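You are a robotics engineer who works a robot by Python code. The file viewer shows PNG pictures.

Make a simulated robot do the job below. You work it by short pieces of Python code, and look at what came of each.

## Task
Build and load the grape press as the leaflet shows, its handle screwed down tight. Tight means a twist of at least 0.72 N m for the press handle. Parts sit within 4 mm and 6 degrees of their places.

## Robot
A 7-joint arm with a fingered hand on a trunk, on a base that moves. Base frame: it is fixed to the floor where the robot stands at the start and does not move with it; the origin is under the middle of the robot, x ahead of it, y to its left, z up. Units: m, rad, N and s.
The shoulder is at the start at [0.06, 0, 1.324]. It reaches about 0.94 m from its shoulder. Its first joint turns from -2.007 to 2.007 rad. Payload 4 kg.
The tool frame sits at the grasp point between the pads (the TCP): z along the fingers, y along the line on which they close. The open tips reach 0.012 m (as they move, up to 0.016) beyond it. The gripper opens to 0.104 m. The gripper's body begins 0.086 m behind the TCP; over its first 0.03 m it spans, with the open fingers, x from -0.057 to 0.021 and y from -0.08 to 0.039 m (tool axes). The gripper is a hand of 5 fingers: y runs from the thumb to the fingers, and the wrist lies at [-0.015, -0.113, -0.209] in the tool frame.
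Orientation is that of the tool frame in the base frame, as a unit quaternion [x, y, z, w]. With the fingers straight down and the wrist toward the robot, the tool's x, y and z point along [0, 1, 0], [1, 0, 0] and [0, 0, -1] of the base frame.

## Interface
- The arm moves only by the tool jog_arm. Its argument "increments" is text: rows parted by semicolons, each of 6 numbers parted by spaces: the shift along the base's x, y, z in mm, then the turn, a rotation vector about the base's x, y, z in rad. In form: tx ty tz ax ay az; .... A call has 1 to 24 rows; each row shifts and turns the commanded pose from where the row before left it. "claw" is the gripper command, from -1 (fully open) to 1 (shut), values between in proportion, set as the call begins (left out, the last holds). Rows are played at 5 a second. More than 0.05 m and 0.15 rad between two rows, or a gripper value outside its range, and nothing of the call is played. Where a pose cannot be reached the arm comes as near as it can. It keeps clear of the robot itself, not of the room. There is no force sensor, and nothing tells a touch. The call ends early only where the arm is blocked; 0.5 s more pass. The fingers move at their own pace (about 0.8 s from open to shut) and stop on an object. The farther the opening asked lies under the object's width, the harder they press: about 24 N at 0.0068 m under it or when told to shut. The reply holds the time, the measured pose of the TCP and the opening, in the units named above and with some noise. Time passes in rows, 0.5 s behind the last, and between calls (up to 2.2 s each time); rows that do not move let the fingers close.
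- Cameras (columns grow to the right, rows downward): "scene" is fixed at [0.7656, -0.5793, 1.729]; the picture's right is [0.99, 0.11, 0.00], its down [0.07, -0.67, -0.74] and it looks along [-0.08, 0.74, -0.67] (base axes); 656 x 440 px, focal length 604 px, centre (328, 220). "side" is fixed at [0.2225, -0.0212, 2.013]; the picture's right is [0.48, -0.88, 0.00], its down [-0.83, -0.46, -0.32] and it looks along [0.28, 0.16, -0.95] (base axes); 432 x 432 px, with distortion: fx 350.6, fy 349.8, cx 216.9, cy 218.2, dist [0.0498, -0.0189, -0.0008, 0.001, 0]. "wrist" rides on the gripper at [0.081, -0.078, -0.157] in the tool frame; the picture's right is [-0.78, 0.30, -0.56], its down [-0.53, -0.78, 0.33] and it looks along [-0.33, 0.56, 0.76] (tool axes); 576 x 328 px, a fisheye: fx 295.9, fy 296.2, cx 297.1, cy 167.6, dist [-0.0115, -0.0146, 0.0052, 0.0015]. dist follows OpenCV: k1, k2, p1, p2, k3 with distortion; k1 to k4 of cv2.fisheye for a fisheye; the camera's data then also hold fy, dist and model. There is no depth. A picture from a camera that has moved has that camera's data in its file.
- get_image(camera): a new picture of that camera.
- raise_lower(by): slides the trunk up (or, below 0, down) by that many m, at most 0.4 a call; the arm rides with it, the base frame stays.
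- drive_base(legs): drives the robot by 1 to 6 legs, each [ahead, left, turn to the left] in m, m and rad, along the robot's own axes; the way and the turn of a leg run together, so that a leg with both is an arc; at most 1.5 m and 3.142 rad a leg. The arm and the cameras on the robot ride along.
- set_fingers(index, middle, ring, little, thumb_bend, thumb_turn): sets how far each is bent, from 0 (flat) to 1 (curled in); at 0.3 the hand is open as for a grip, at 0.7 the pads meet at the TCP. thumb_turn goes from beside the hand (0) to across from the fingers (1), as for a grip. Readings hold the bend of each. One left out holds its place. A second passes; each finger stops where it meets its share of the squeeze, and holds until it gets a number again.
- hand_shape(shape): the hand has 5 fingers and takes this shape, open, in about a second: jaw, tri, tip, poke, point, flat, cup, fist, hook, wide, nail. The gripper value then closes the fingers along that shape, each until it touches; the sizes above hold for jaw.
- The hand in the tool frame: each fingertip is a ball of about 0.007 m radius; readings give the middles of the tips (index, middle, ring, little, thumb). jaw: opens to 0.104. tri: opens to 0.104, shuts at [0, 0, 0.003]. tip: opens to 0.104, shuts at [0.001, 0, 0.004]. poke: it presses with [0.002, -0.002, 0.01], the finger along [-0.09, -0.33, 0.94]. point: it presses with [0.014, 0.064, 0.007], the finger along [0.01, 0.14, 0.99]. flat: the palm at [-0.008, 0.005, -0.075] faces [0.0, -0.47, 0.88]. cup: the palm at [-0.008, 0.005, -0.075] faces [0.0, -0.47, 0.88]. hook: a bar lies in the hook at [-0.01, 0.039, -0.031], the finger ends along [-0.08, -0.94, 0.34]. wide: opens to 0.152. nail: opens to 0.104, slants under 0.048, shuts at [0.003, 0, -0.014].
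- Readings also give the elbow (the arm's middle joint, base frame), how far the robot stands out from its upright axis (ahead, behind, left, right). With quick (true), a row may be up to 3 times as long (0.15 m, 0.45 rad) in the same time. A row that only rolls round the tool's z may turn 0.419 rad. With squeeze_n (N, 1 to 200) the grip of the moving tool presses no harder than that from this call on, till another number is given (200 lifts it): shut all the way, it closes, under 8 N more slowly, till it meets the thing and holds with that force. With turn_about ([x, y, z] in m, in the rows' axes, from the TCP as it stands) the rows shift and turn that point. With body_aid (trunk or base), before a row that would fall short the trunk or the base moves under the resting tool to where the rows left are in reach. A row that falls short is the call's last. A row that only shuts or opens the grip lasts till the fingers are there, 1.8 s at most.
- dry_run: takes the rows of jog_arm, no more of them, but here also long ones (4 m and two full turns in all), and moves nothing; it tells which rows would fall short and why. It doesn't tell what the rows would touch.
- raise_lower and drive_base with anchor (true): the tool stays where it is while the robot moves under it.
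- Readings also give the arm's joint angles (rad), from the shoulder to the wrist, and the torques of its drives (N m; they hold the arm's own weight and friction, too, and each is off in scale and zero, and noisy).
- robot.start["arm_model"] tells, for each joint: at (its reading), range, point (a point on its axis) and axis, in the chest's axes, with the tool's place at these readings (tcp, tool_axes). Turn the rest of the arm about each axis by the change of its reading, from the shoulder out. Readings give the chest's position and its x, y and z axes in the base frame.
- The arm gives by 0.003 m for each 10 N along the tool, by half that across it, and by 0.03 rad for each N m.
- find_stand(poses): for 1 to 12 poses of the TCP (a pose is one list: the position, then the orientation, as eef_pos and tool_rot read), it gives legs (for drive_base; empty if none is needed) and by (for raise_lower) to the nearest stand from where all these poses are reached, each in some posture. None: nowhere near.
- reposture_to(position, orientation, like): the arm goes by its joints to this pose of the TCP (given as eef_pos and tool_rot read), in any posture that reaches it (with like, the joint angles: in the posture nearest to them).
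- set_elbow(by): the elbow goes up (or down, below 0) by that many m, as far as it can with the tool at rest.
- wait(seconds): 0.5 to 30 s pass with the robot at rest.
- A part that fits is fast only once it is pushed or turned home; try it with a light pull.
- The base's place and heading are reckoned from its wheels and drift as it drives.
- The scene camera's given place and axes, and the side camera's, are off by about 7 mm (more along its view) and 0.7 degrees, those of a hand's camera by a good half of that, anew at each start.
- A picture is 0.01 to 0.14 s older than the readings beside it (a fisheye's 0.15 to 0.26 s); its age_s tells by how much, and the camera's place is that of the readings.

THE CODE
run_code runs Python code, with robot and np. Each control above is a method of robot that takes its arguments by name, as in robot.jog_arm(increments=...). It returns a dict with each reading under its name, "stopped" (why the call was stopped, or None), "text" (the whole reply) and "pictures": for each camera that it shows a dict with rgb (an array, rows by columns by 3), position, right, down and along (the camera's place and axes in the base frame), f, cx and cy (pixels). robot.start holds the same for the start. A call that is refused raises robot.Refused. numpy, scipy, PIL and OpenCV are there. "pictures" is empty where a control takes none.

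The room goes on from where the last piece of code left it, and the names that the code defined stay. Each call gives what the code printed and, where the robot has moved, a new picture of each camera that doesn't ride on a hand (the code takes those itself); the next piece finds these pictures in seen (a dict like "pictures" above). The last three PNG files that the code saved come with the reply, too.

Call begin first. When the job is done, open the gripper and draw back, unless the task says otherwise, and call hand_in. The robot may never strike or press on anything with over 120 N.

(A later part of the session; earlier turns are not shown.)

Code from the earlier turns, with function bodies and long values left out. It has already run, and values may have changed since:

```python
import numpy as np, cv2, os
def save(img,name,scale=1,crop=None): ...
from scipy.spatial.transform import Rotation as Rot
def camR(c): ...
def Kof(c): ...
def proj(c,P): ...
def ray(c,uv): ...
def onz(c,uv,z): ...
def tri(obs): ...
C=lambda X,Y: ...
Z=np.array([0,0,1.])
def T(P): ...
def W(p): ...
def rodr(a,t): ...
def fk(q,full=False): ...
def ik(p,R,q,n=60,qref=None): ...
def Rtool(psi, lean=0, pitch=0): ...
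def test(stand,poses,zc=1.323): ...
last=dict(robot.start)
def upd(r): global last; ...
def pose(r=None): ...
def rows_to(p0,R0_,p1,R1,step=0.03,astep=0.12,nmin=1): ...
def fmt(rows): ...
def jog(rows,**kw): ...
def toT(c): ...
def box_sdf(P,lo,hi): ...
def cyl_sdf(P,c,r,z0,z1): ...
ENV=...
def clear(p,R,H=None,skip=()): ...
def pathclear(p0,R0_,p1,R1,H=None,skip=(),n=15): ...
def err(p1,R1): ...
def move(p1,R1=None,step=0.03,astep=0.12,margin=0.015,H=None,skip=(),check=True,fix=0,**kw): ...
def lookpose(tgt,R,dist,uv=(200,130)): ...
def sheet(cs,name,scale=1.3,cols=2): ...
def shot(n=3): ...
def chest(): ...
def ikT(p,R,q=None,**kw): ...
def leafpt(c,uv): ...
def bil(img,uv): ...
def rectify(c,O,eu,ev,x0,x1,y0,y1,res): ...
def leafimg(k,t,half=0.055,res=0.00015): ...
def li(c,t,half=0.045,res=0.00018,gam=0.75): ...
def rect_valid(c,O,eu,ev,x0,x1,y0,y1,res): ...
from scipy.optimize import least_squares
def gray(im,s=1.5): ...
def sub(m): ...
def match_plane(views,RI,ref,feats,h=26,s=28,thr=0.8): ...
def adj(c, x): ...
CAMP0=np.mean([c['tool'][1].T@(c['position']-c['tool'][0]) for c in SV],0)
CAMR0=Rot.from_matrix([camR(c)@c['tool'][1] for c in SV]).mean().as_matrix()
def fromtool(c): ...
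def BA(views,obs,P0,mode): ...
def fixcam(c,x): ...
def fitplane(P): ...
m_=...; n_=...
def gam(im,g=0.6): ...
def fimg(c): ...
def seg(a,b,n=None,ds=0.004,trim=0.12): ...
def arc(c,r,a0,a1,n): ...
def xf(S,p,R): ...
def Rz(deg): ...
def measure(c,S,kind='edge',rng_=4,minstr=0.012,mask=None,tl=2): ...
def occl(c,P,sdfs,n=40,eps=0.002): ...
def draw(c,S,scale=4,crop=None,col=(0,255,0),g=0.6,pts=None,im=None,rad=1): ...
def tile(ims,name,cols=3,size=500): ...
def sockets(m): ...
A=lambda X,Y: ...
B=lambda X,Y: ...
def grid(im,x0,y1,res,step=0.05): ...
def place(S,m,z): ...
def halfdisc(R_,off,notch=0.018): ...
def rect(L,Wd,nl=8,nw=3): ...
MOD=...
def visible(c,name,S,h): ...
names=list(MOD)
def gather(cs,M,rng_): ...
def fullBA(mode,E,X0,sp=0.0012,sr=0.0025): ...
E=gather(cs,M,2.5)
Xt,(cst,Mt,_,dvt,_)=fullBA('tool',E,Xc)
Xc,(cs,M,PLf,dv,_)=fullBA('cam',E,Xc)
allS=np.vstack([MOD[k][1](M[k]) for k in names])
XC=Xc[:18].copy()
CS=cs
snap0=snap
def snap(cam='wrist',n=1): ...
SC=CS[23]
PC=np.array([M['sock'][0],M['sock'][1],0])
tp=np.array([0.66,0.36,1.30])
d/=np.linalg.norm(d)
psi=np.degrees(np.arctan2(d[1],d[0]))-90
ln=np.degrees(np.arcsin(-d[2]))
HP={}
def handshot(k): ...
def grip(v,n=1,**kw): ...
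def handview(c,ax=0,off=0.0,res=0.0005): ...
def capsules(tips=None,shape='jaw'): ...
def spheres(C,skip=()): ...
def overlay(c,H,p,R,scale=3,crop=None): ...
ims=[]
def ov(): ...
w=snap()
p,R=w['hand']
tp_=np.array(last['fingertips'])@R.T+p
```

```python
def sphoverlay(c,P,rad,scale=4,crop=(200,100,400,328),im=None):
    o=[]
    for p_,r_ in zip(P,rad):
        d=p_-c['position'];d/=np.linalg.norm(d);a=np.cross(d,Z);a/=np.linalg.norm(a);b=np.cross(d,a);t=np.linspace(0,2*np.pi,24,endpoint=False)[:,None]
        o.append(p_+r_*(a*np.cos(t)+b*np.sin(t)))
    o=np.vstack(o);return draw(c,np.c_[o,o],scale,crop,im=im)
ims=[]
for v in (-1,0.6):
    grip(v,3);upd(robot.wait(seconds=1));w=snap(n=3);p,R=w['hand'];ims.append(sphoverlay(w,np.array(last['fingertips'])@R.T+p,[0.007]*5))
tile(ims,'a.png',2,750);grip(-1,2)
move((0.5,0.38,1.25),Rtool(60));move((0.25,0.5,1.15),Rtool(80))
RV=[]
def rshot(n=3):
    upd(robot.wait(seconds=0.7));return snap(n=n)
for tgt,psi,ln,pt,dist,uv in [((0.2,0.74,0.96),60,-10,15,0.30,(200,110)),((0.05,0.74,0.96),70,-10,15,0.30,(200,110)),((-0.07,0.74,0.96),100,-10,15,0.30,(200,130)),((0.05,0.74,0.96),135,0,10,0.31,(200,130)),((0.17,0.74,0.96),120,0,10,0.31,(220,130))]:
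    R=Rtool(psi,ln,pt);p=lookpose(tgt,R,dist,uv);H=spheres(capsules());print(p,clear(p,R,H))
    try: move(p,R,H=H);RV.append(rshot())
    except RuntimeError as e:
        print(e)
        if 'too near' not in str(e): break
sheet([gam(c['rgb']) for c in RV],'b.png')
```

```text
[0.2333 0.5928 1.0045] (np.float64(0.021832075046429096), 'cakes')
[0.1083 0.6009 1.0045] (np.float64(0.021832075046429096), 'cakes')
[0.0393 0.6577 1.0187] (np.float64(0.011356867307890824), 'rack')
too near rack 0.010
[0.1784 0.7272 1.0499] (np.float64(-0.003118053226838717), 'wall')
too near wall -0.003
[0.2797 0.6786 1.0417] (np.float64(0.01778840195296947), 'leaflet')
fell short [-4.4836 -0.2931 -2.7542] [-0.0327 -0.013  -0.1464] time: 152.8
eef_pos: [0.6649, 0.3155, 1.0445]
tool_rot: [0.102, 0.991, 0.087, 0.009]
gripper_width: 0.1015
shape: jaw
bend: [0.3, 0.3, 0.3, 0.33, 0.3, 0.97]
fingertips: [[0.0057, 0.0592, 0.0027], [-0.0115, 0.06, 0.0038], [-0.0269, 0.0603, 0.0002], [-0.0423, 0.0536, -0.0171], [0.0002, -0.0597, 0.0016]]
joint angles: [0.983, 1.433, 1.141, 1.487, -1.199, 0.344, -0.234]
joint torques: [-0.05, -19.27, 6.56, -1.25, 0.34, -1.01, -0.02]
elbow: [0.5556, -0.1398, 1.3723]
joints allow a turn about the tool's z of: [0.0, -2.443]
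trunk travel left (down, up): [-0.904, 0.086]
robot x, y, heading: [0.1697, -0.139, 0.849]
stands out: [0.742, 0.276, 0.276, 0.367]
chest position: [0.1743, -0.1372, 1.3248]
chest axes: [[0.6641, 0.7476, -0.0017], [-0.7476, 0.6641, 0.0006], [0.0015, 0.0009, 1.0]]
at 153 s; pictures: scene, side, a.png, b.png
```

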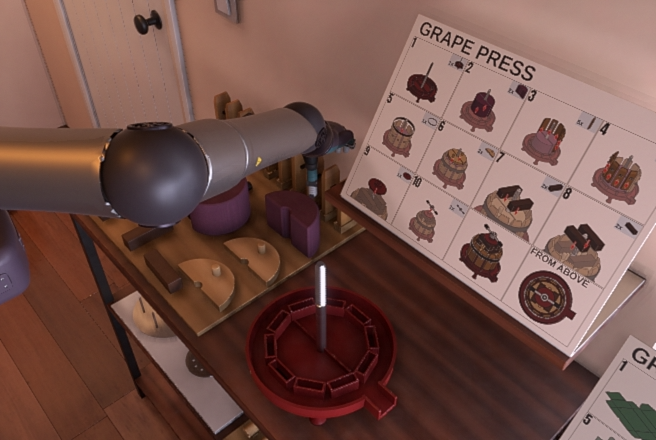

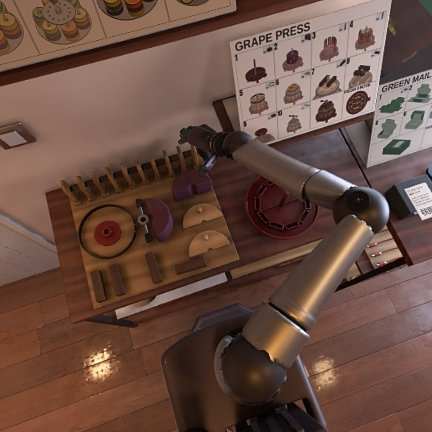

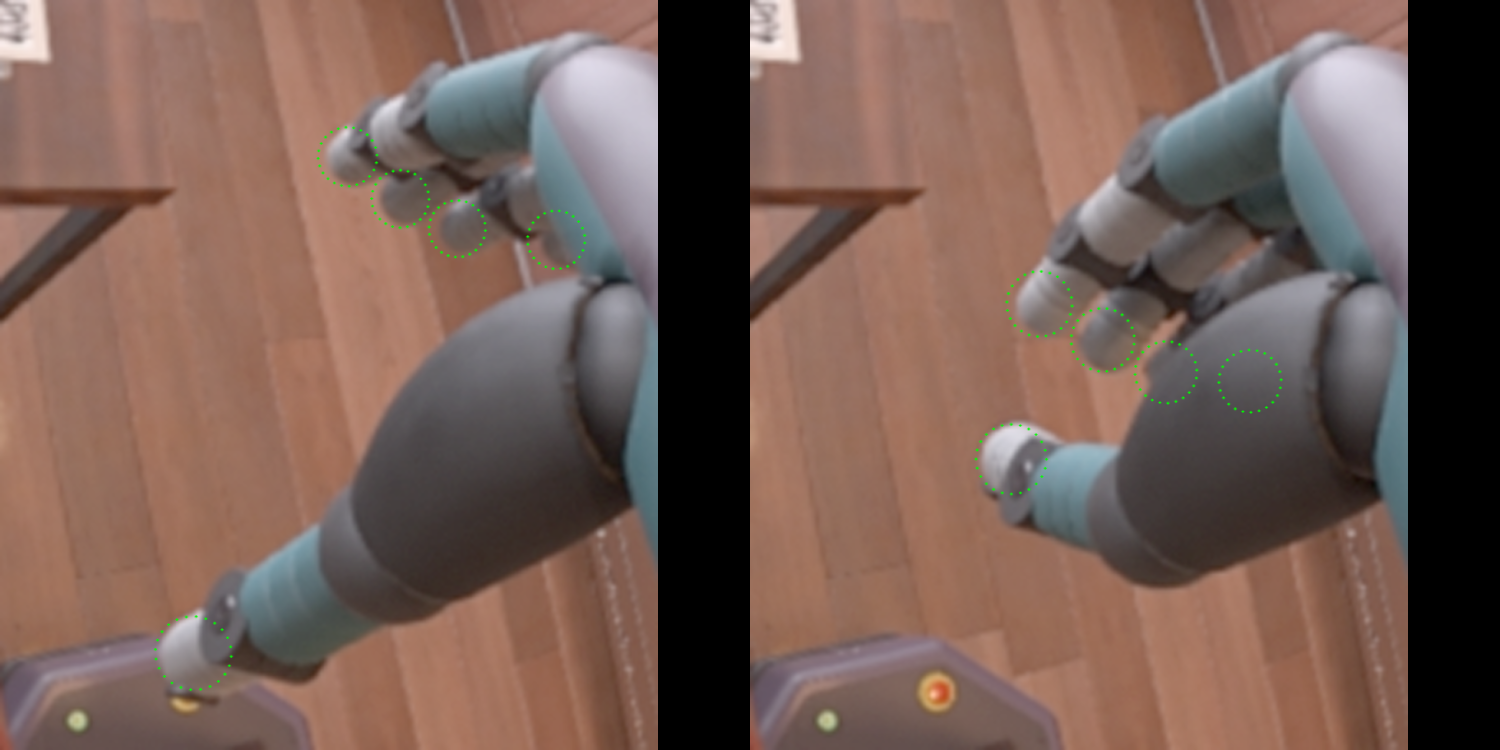

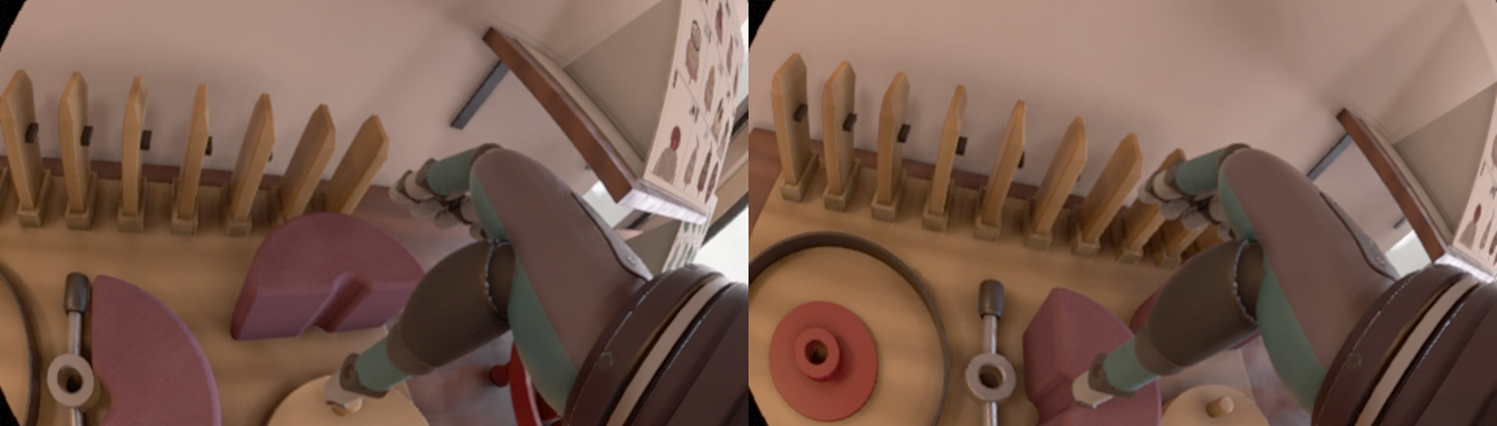

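```python
p_goal,R_goal=p,R
print(lookpose((0.17,0.74,0.96),Rtool(120,0,10),0.31,(220,130)))
for i in range(2):
    r=upd(robot.wait(seconds=0.7));print(pose()[0],r['joint angles'],r['joint torques'],r['bend'])
w=snap(n=3);RV.append(w);print(w['hand'][0]);save(gam(w['rgb']),'a.png',2)
```

```text
[0.2797 0.6786 1.0417]
[0.2842 0.6777 1.044 ] [0.983, 1.435, 1.141, 1.487, -1.197, 0.344, -0.234] [-0.41, -19.73, 6.39, -0.94, 0.29, -1.12, 0.01] [0.3, 0.3, 0.3, 0.33, 0.3, 0.97]
[0.2841 0.6776 1.044 ] [0.983, 1.433, 1.141, 1.487, -1.197, 0.344, -0.234] [-0.26, -19.3, 6.37, -1.01, 0.28, -1.08, -0.01] [0.3, 0.3, 0.3, 0.33, 0.3, 0.97]
[0.2813 0.6779 1.0447]
at 154 s; pictures: scene, side, a.png
```

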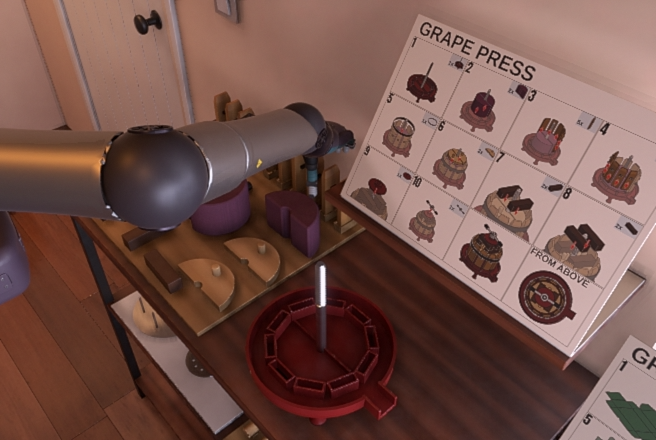

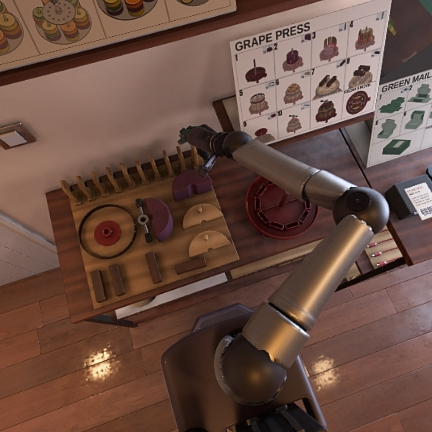

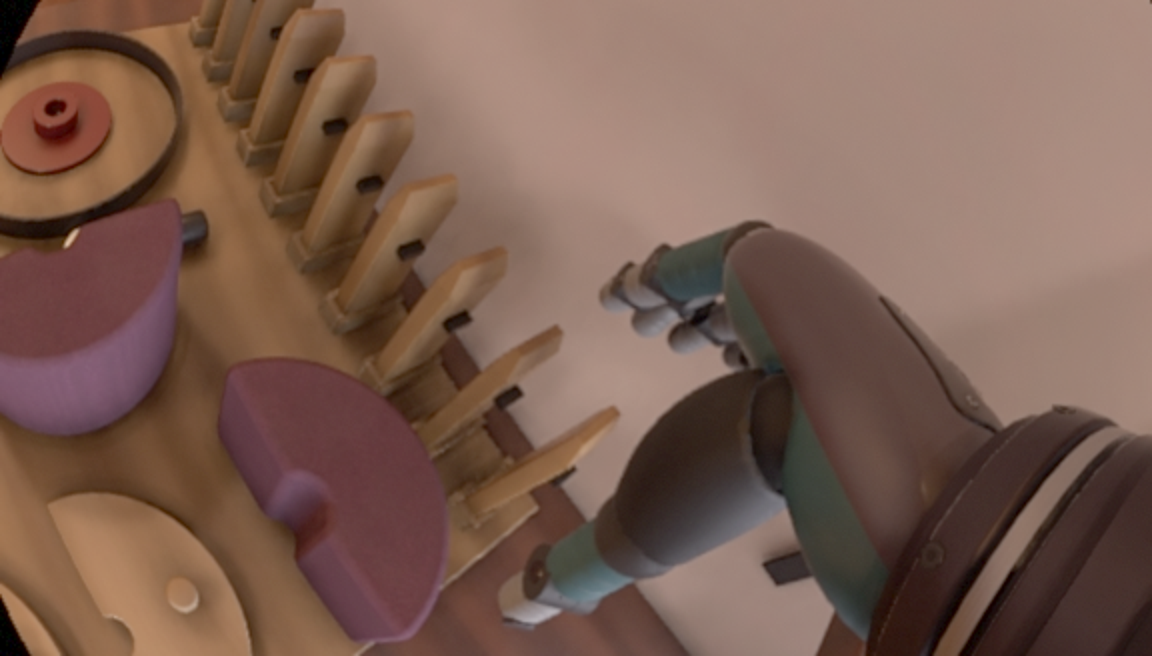

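```python
pose_eef=pose
def pose(r=None):
    if r is not None: return pose_eef(r)
    raw=toT(robot.get_image(camera='wrist')['pictures']['wrist']);R=camR(raw).T@CAMR0
    u,_,vt=np.linalg.svd(R);R=u@vt
    return raw['position']-R@CAMP0,R
def snap(cam='wrist',n=1):
    cs_=[robot.get_image(camera=cam)['pictures'][cam] for i in range(n)];raw=toT(cs_[-1])
    if n>1: raw['rgb']=np.mean([x['rgb'] for x in cs_],0).round().astype(np.uint8)
    c=fixcam(raw,XC);c['tips']=np.array(last['fingertips']);c['q']=last['joint angles']
    if cam=='wrist':
        R=camR(raw).T@CAMR0;u,_,vt=np.linalg.svd(R);R=u@vt;c['hand']=(raw['position']-R@CAMP0,R)
    return c
move((0.22,0.55,1.15),Rtool(90),H=spheres(capsules()));print(last['joint angles'],T(last['elbow']),pose()[0],pose_eef()[0])
save(gam(RV[0]['rgb']),'a.png',6,(70,45,310,195))
save(gam(RV[2]['rgb']),'b.png',6,(130,20,320,275))
```

```text
[0.103, 0.449, 0.07, 2.04, -0.773, 0.01, 0.728] [0.2368 0.223  1.6398] [0.2192 0.5505 1.1506] [0.2189 0.5502 1.1501]
at 157 s; pictures: scene, side, a.png, b.png
```

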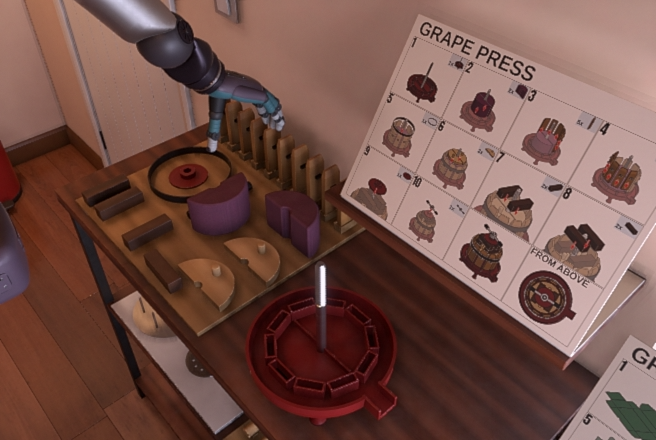

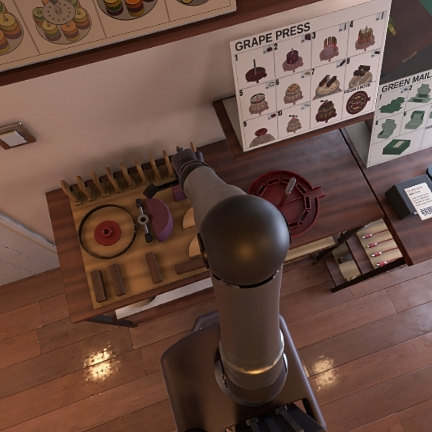

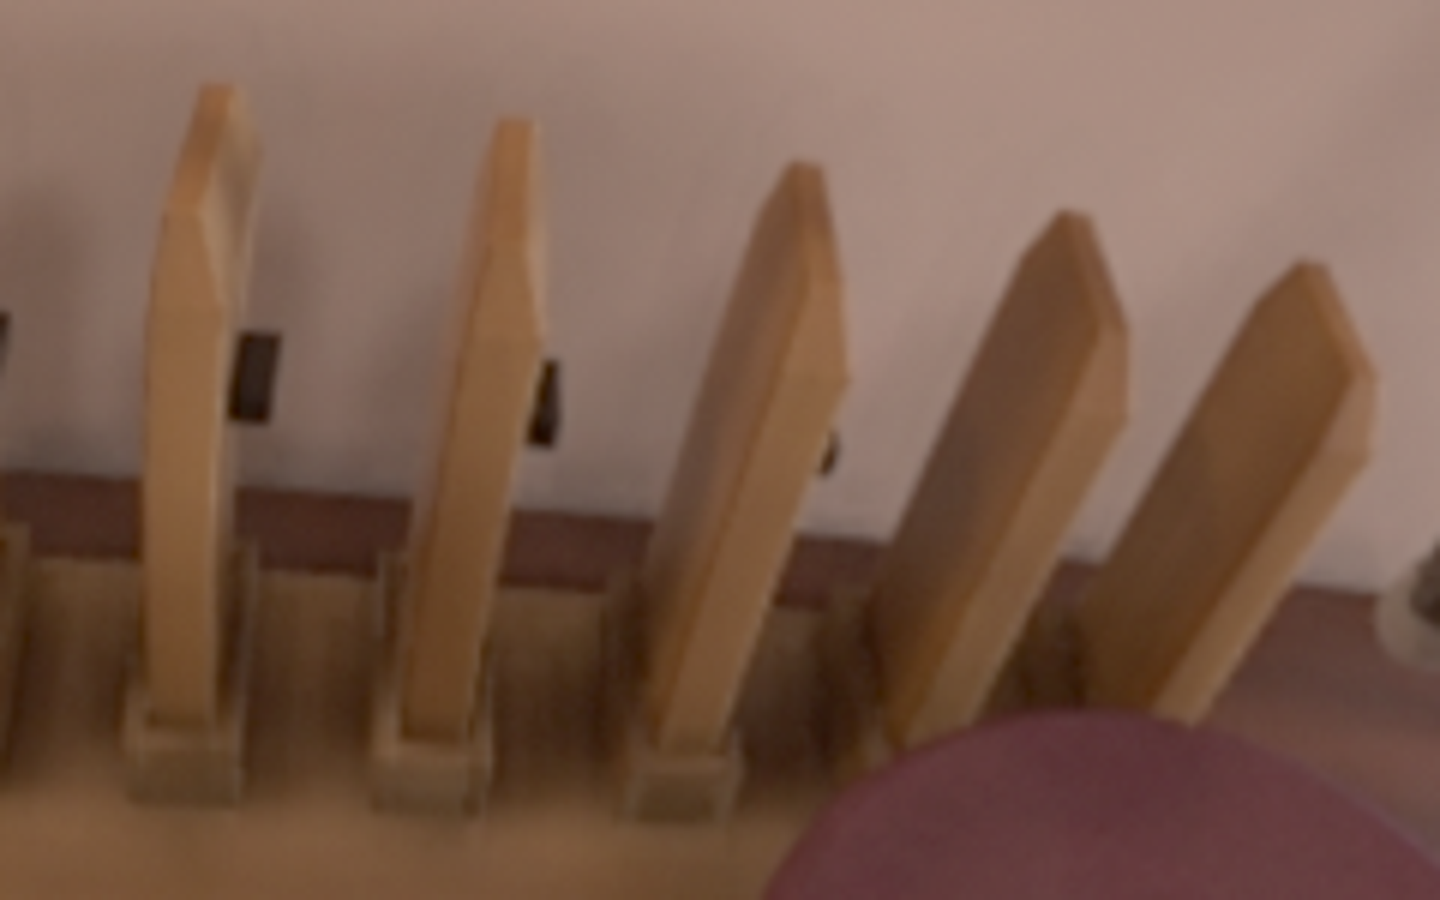

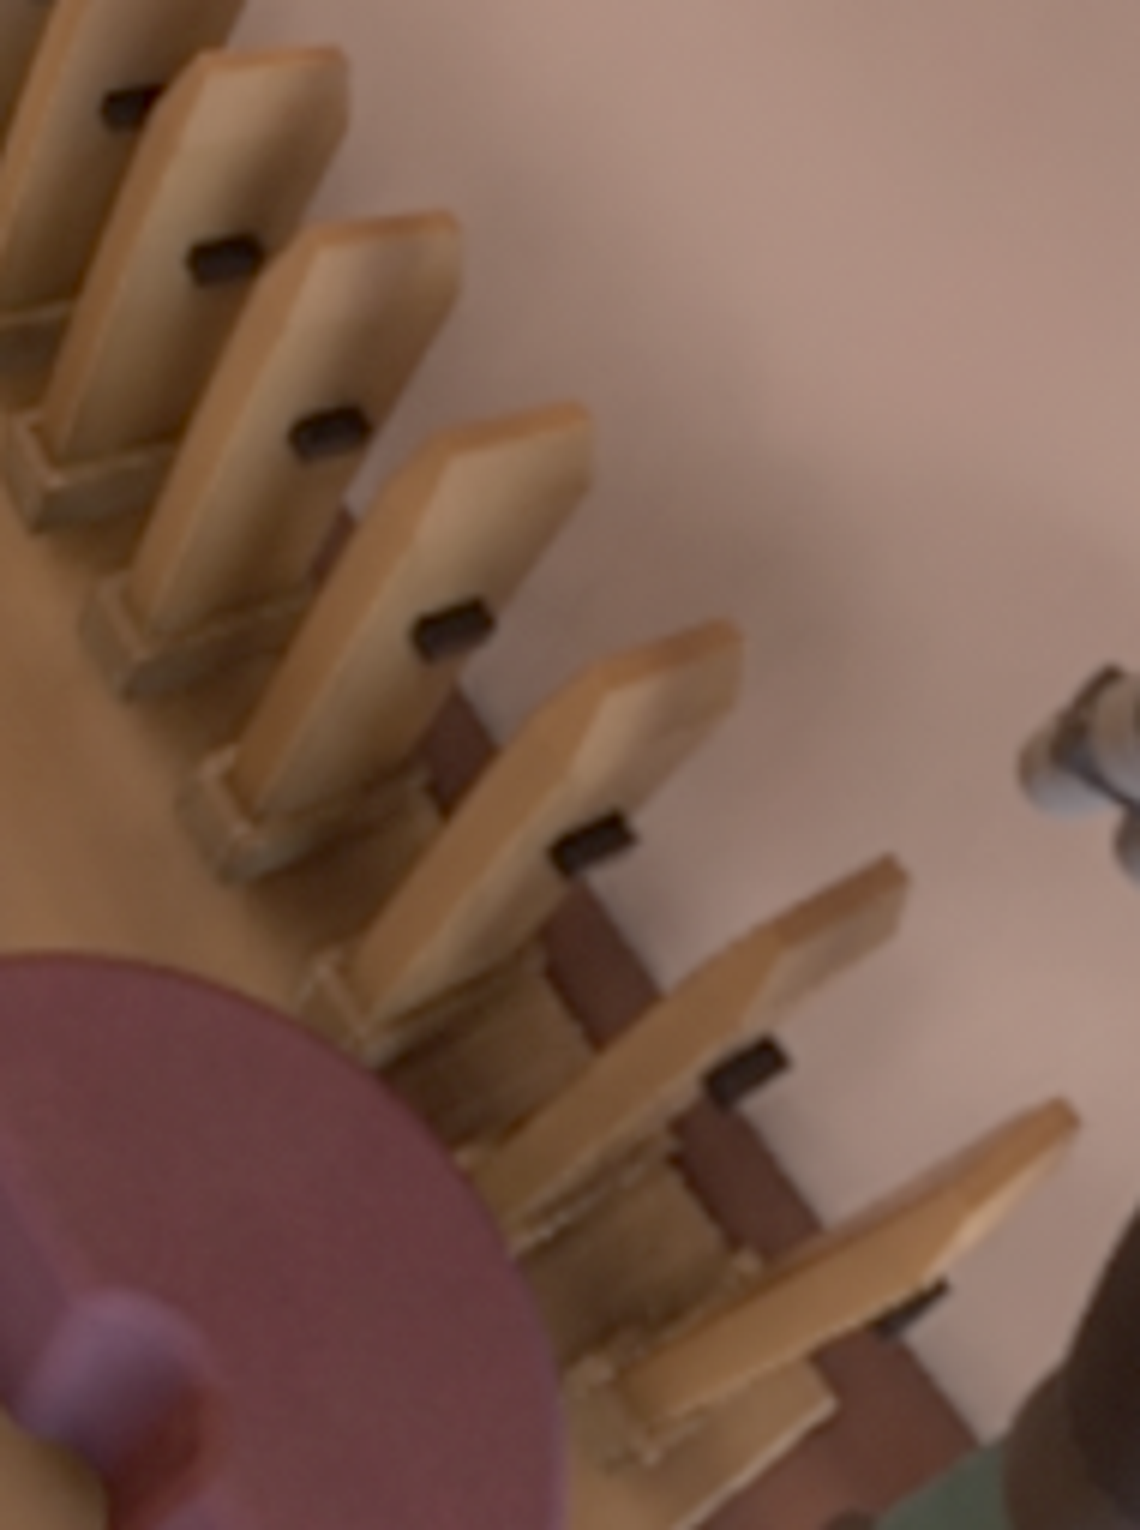

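```python
a_=lambda X,Y:(RV[0],(70+X/6,45+Y/6)); b_=lambda X,Y:(RV[2],(130+X/6,20+Y/6)); c_=lambda X,Y:(CS[8],(180+X/6,10+Y/6))
for k,o in {'6 top near in':[a_(495,235),b_(435,440),c_(695,1152)],'6 top near out':[a_(525,235),b_(450,460),c_(703,1178)],'6 top far in':[a_(500,120),b_(577,402),c_(825,1128)],'6 top far out':[a_(533,120),b_(592,422),c_(836,1155)],
 '6 tap in':[a_(465,345),b_(380,490),c_(628,1185)],'6 tap out':[a_(540,345),b_(405,530),c_(645,1235)],'5 stud':[a_(255,378),b_(330,432),c_(568,1068)],'6 foot in':[a_(402,738),b_(236,778),c_(390,1340)],'6 foot out':[a_(470,742),b_(258,822),c_(404,1385)]}.items():
    P,e=tri(o);print(k,P,e)
save(gam(RV[0]['rgb']),'a.png',6,(340,10,576,200))
save(gam(CS[6]['rgb']),'b.png',6,(370,0,576,240))
save(gam(SC['rgb']),'c.png',10,(300,170,400,290))
```

```text
6 top near in [0.1439 0.7165 0.9968] [array([0.6, 0.9]), array([0.2, 0. ]), array([ 0.2, -0.9])]
6 top near out [0.1484 0.7167 0.9969] [array([0.8, 1.3]), array([0.1, 0.1]), array([ 0.5, -1.3])]
6 top far in [0.1432 0.7485 0.9964] [array([ 0.6, -0.7]), array([0.2, 0.8]), array([-0.7, -0.9])]
6 top far out [0.1485 0.7479 0.9973] [array([ 0.7, -0.4]), array([0.3, 0.9]), array([-0.6, -1.2])]
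6 tap in [0.1425 0.713  0.9812] [array([ 0.8, -0.7]), array([-0.1,  1.4]), array([-0.4, -1.6])]
6 tap out [0.153  0.71   0.9849] [array([ 0.7, -0.4]), array([-0.2,  1.2]), array([-0. , -1.4])]
5 stud [0.1102 0.7324 0.954 ] [array([ 0.4, -0.7]), array([-0.2,  0.9]), array([-0.3, -0.8])]
6 foot in [0.1422 0.717  0.8855] [array([ 0.4, -1. ]), array([-0.3,  1.3]), array([-0.3, -1.1])]
6 foot out [0.1542 0.7138 0.89  ] [array([ 0. , -1.2]), array([-0.5,  1. ]), array([-0.2, -0.4])]
at 157 s; pictures: a.png, b.png, c.png
```

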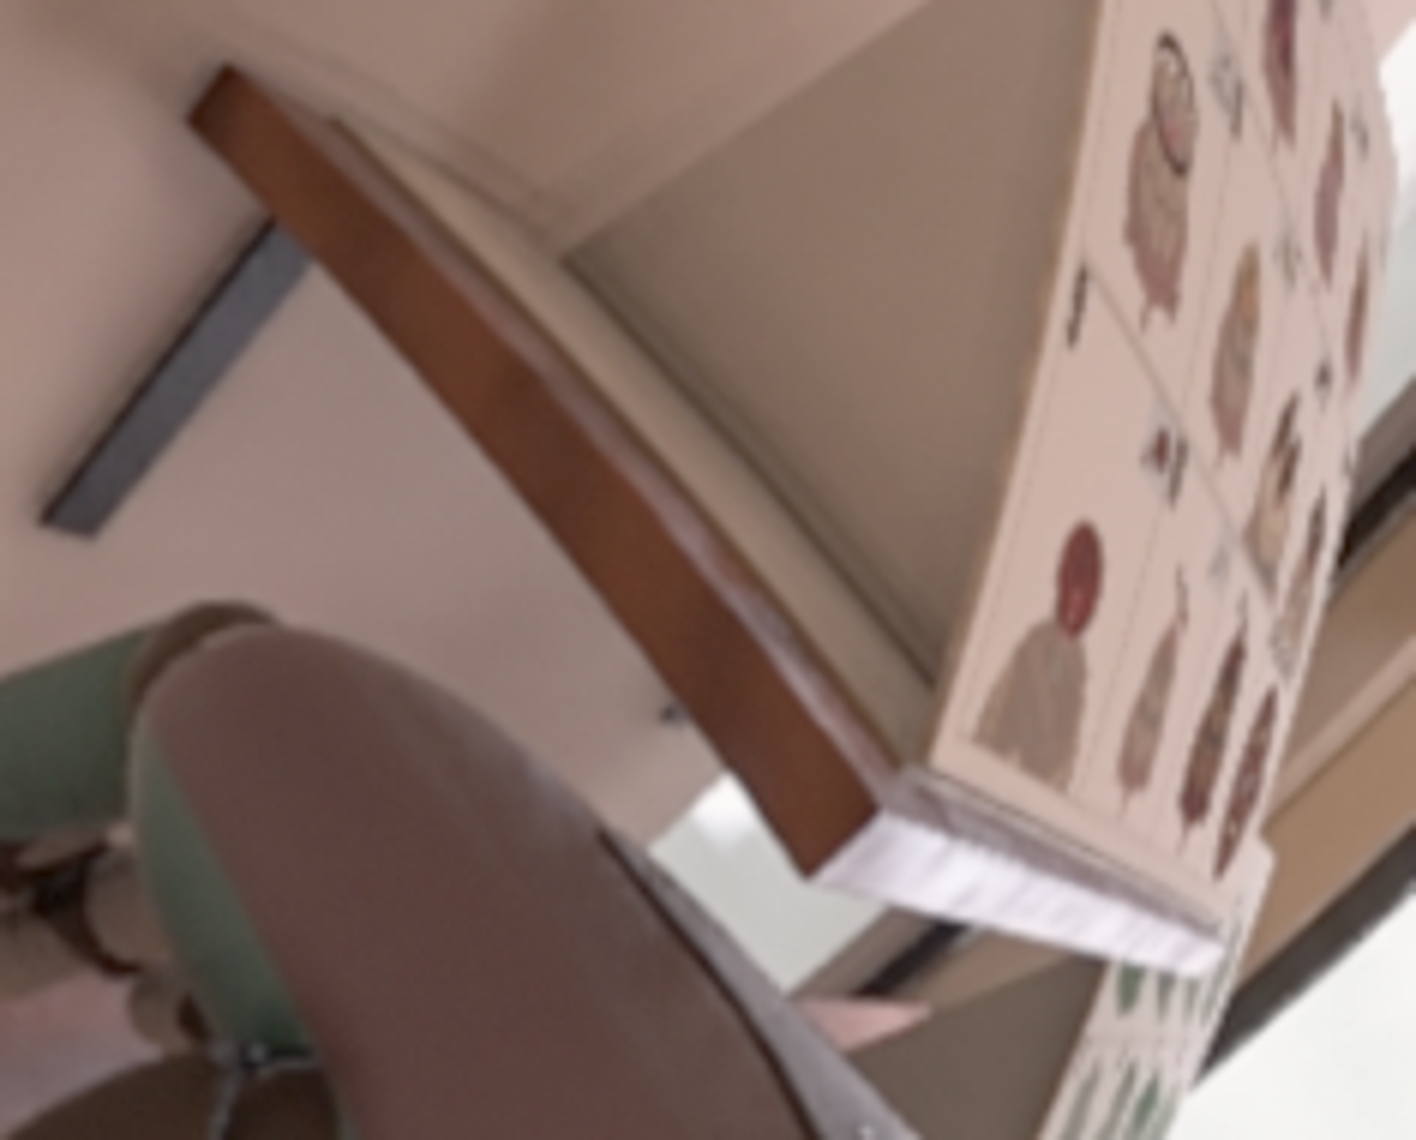

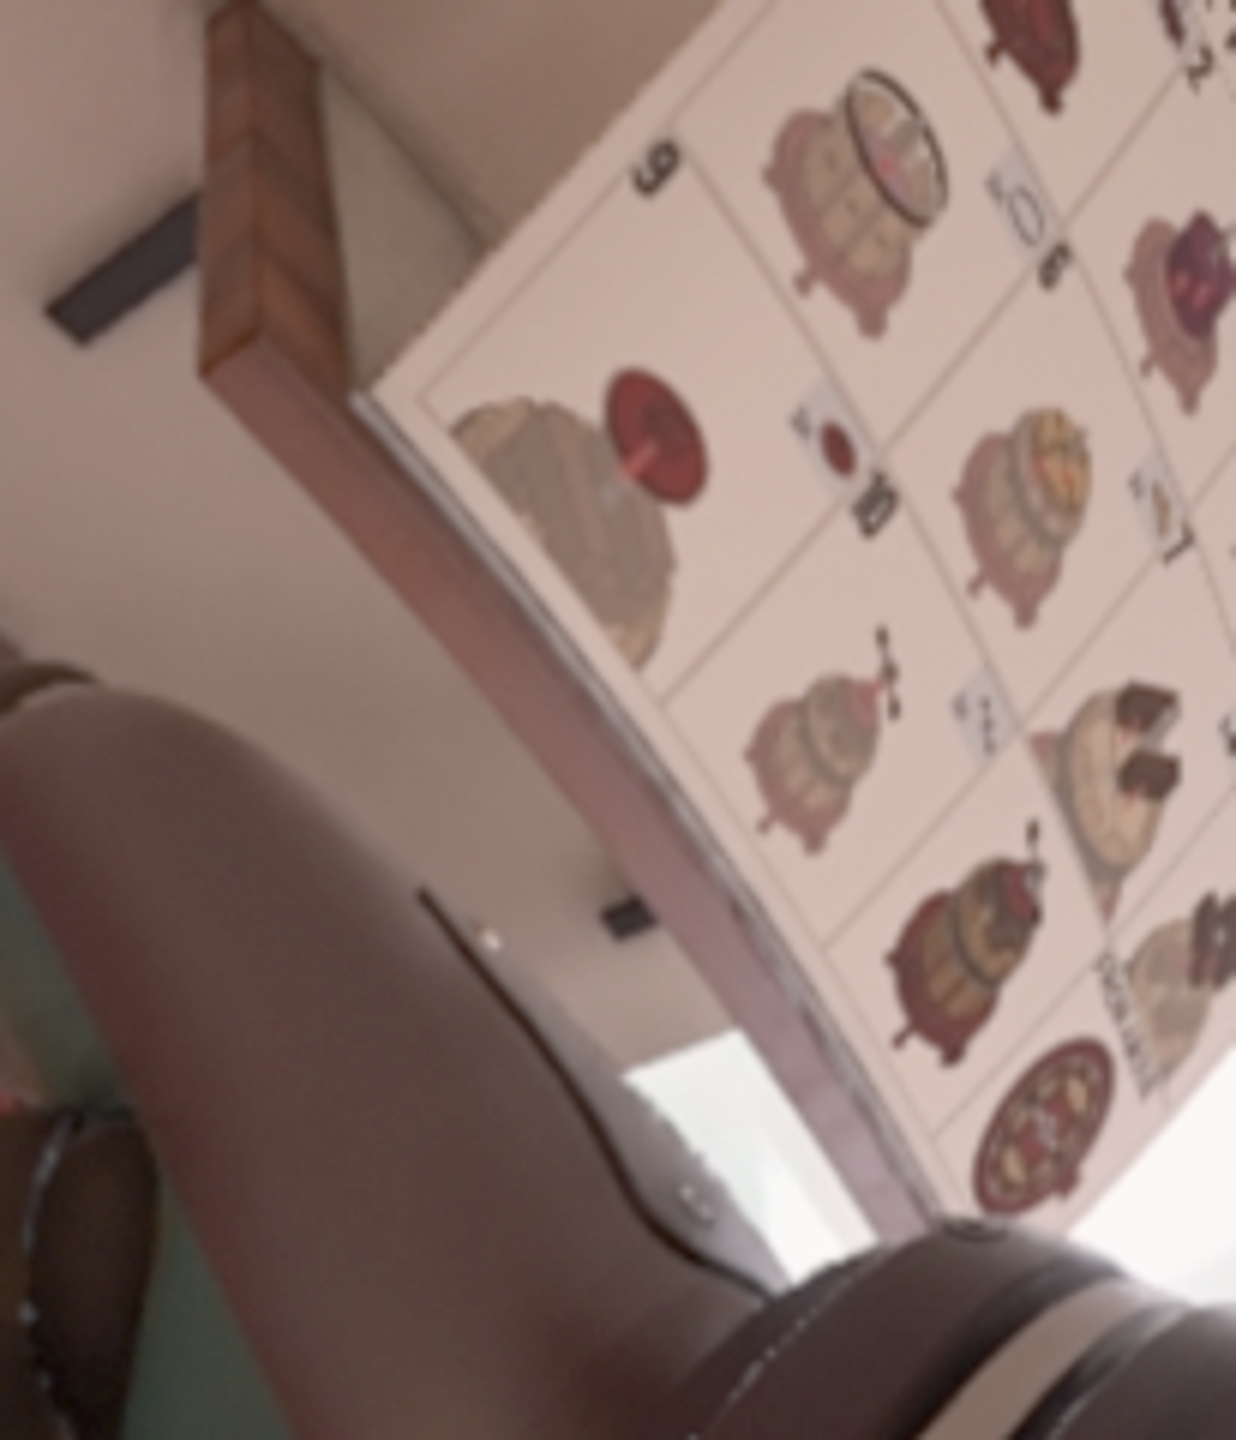

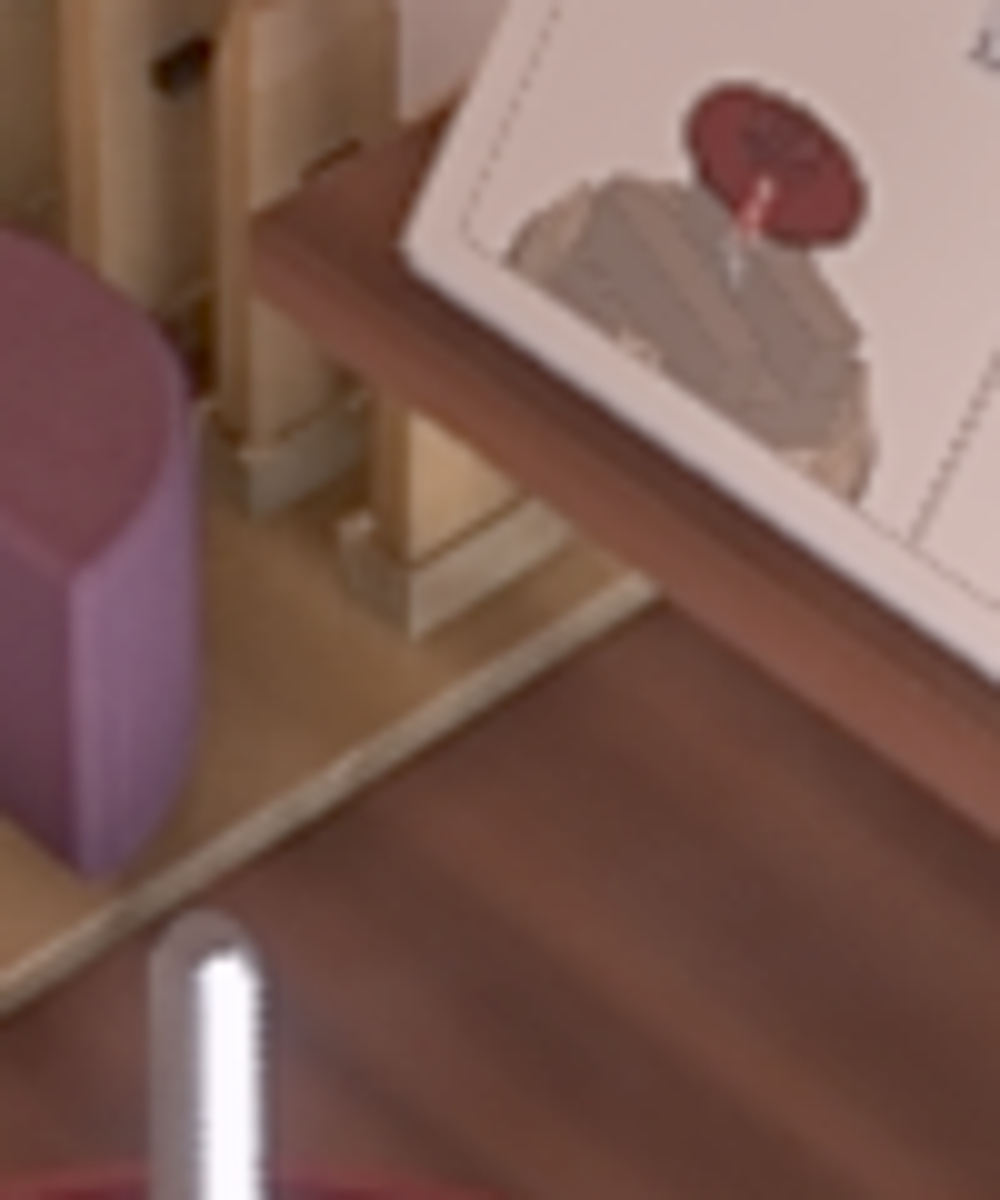

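```python
a_=lambda X,Y:(RV[0],(340+X/6,10+Y/6)); b_=lambda X,Y:(CS[6],(370+X/6,Y/6)); c_=lambda X,Y:(SC,(300+X/10,170+Y/10))
for k,o in {'shelf top':[a_(878,808),b_(255,335),c_(250,222)],'shelf bot':[a_(808,876),b_(200,375),c_(258,288)],'wall bot':[a_(188,118),b_(208,20)],'leaf':[a_(930,765),b_(368,395),c_(402,245)],
  'spindle top':[c_(207,935),(CS[5],(513/2,48/2)),(CS[4],((1092-749)/1.3,(457-426)/1.3))],'spindle foot':[(CS[5],(90+675/7,45+628/7)),(SC,(60+1046/4,80+1078/4))]}.items():
    P,e=tri(o);print(k,P,e)
from scipy.spatial import ConvexHull
def poly_edges(Vv):
    h=ConvexHull(Vv,qhull_options='QJ1e-9');N=h.equations[:,:3];Ed=[]
    for i,(s_,nb) in enumerate(zip(h.simplices,h.neighbors)):
        for j,k in enumerate(nb):
            if k>i and N[i]@N[k]<0.999:
                a,b=[s_[t] for t in range(3) if t!=j];Ed.append((a,b,N[i],N[k]))
    return Ed
def stave_verts(d):
    Th,Wd,L,tl,wt,x0,x1=d
    return np.array([(x,y,z) for z in (0,L-tl) for x in (-Th/2,Th/2) for y in (-Wd/2,Wd/2)]+[(x,y,L) for x in (x0,x1) for y in (-wt/2,wt/2)])
SD=np.array([0.011,0.040,0.127,0.016,0.032,-0.005,0.0005])
SE=poly_edges(stave_verts(SD))
def sil_spec(c,Vv,Ed,p,R,ds=0.005,inner=False):
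    cp=R.T@(c['position']-p);o=[]
    for a,b,n1,n2 in Ed:
        d=cp-Vv[a];d/=np.linalg.norm(d);f1,f2=d@n1,d@n2
        if (f1*f2<0 and max(f1,f2)>0.12) or (inner and min(f1,f2)>0.35):
            n=int(np.linalg.norm(Vv[a]-Vv[b])/ds)
            if n>=1: o+=[(a,b,t) for t in (np.arange(n)+0.75)/(n+0.5)]
    return np.array(o)
def spec_pts(sp,Vv,p,R):
    a=Vv[sp[:,0].astype(int)];b=Vv[sp[:,1].astype(int)];t=(b-a)/np.linalg.norm(b-a,axis=1)[:,None]
    return xf(np.c_[a+(b-a)*sp[:,2:3],t],p,R)
RK=np.array([[0.148+(i-6)*0.0468,0.7325,0,0,0] for i in range(10)])
def rackpose(x): return np.array([x[0],x[1],0.870]),Rot.from_rotvec(np.array(x[2:5])*10).as_matrix()
rv=[RV[0],RV[1],RV[2],CS[7],CS[8],CS[9],CS[11],CS[12],SC]
for it,rg in enumerate((4,3,2)):
    E=[]
    for ci,c in enumerate(rv):
        for i in range(10):
            p,R=rackpose(RK[i]);sp=sil_spec(c,stave_verts(SD),SE,p,R);S=spec_pts(sp,stave_verts(SD),p,R)
            ok,q,n,st=measure(c,S,'edge',rg,0.03);ok&=S[:,2]>0.895
            sd_=[(lambda Q,j=j:box_sdf(Q,(RK[j,0]-0.006,0.712,0.87),(RK[j,0]+0.006,0.753,0.997))) for j in range(10) if j!=i and abs(j-i)<3]+[ENV['cakes'],ENV['shelf']]
            if ok.sum()>2: ok[ok]=~occl(c,S[ok,:3],sd_,60)
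            if ok.sum()>2: E.append((ci,i,sp[ok],q[ok],n[ok]))
    def f(x):
        Vv=stave_verts(x[:7]);rk=x[7:57].reshape(10,5);dc=x[57:].reshape(-1,3)
        return np.concatenate([((proj(rv[ci],spec_pts(sp,Vv,*rackpose(rk[i]))[:,:3]+dc[ci])-q)*n).sum(1) for ci,i,sp,q,n in E]+[rk[:,2:].ravel()/0.003*0.4,dc.ravel()/0.001*0.4])
    s=least_squares(f,np.r_[SD,RK.ravel(),np.zeros(3*len(rv))],loss='cauchy',f_scale=0.4,x_scale=0.001,max_nfev=10)
    SD=s.x[:7];RK=s.x[7:57].reshape(10,5);print(SD,np.median(np.abs(s.fun)),len(s.fun))
print(RK,s.x[57:].reshape(-1,3)*1000)
def rackS(c): return np.vstack([spec_pts(sil_spec(c,stave_verts(SD),SE,*rackpose(RK[i]),ds=0.003),stave_verts(SD),*rackpose(RK[i])) for i in range(10)])
save(draw(RV[0],rackS(RV[0]),5,(0,45,310,195)),'a.png');save(draw(RV[2],rackS(RV[2]),5,(90,0,320,275)),'b.png')
```

```text
shelf top [0.385  0.5944 1.0984] [array([-0.1, -0.2]), array([-0. ,  0.2]), array([-0.1, -0. ])]
shelf bot [0.3856 0.595  1.0834] [array([-0.1, -1.3]), array([-0. ,  0.3]), array([-0.4,  0.4])]
wall bot [0.383  0.8008 1.0841] [array([ 0.2, -0.6]), array([-0.4,  0.3])]
leaf [0.4127 0.6025 1.1053] [array([ 0. , -0.7]), array([-0. , -0.1]), array([-0.2,  0.4])]
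spindle top [0.5133 0.4727 1.113 ] [array([-0.1,  0.4]), array([-0.4,  0.8]), array([ 0.6, -1.3])]
spindle foot [0.5137 0.4724 0.9107] [array([-0.1, -0.4]), array([-0.3,  0.2])]
[ 0.0115  0.0402  0.127   0.0158  0.0323 -0.0049  0.0002] 0.25747401816873006 2128
[ 0.0123  0.039   0.1265  0.0138  0.0327 -0.0049  0.0004] 0.14525682058483985 2165
[ 0.0123  0.039   0.1261  0.0132  0.0327 -0.0048  0.0004] 0.13096035178299387 2086
[[-0.1389  0.7317 -0.0006  0.0001  0.002 ]
 [-0.0902  0.7309 -0.0013 -0.001   0.0013]
 [-0.0427  0.7312 -0.0014 -0.0007  0.0018]
 [ 0.0049  0.7319 -0.0008 -0.0005  0.001 ]
 [ 0.0527  0.732  -0.001  -0.0005  0.0018]
 [ 0.1007  0.7327 -0.0004 -0.0005  0.001 ]
 [ 0.1486  0.7337  0.0005 -0.0005  0.0014]
 [ 0.1964  0.7338  0.0004 -0.0003  0.0009]
 [ 0.2447  0.7343  0.0004 -0.0007  0.0008]
 [ 0.2922  0.734  -0.0002 -0.0002  0.0015]] [[-0.4253 -0.0254 -0.6626]
 [-0.0752 -0.0422  0.7406]
 [-1.6468  0.4333 -0.1281]
 [-0.1179  0.6863 -0.015 ]
 [ 0.569   0.2507 -0.1894]
 [-0.3519 -0.2775  0.1484]
 [-0.1935 -0.0155  0.0015]
 [-0.2805  0.6079 -0.9825]
 [ 0.9617  0.3892  0.8948]]
at 157 s; pictures: a.png, b.png
```

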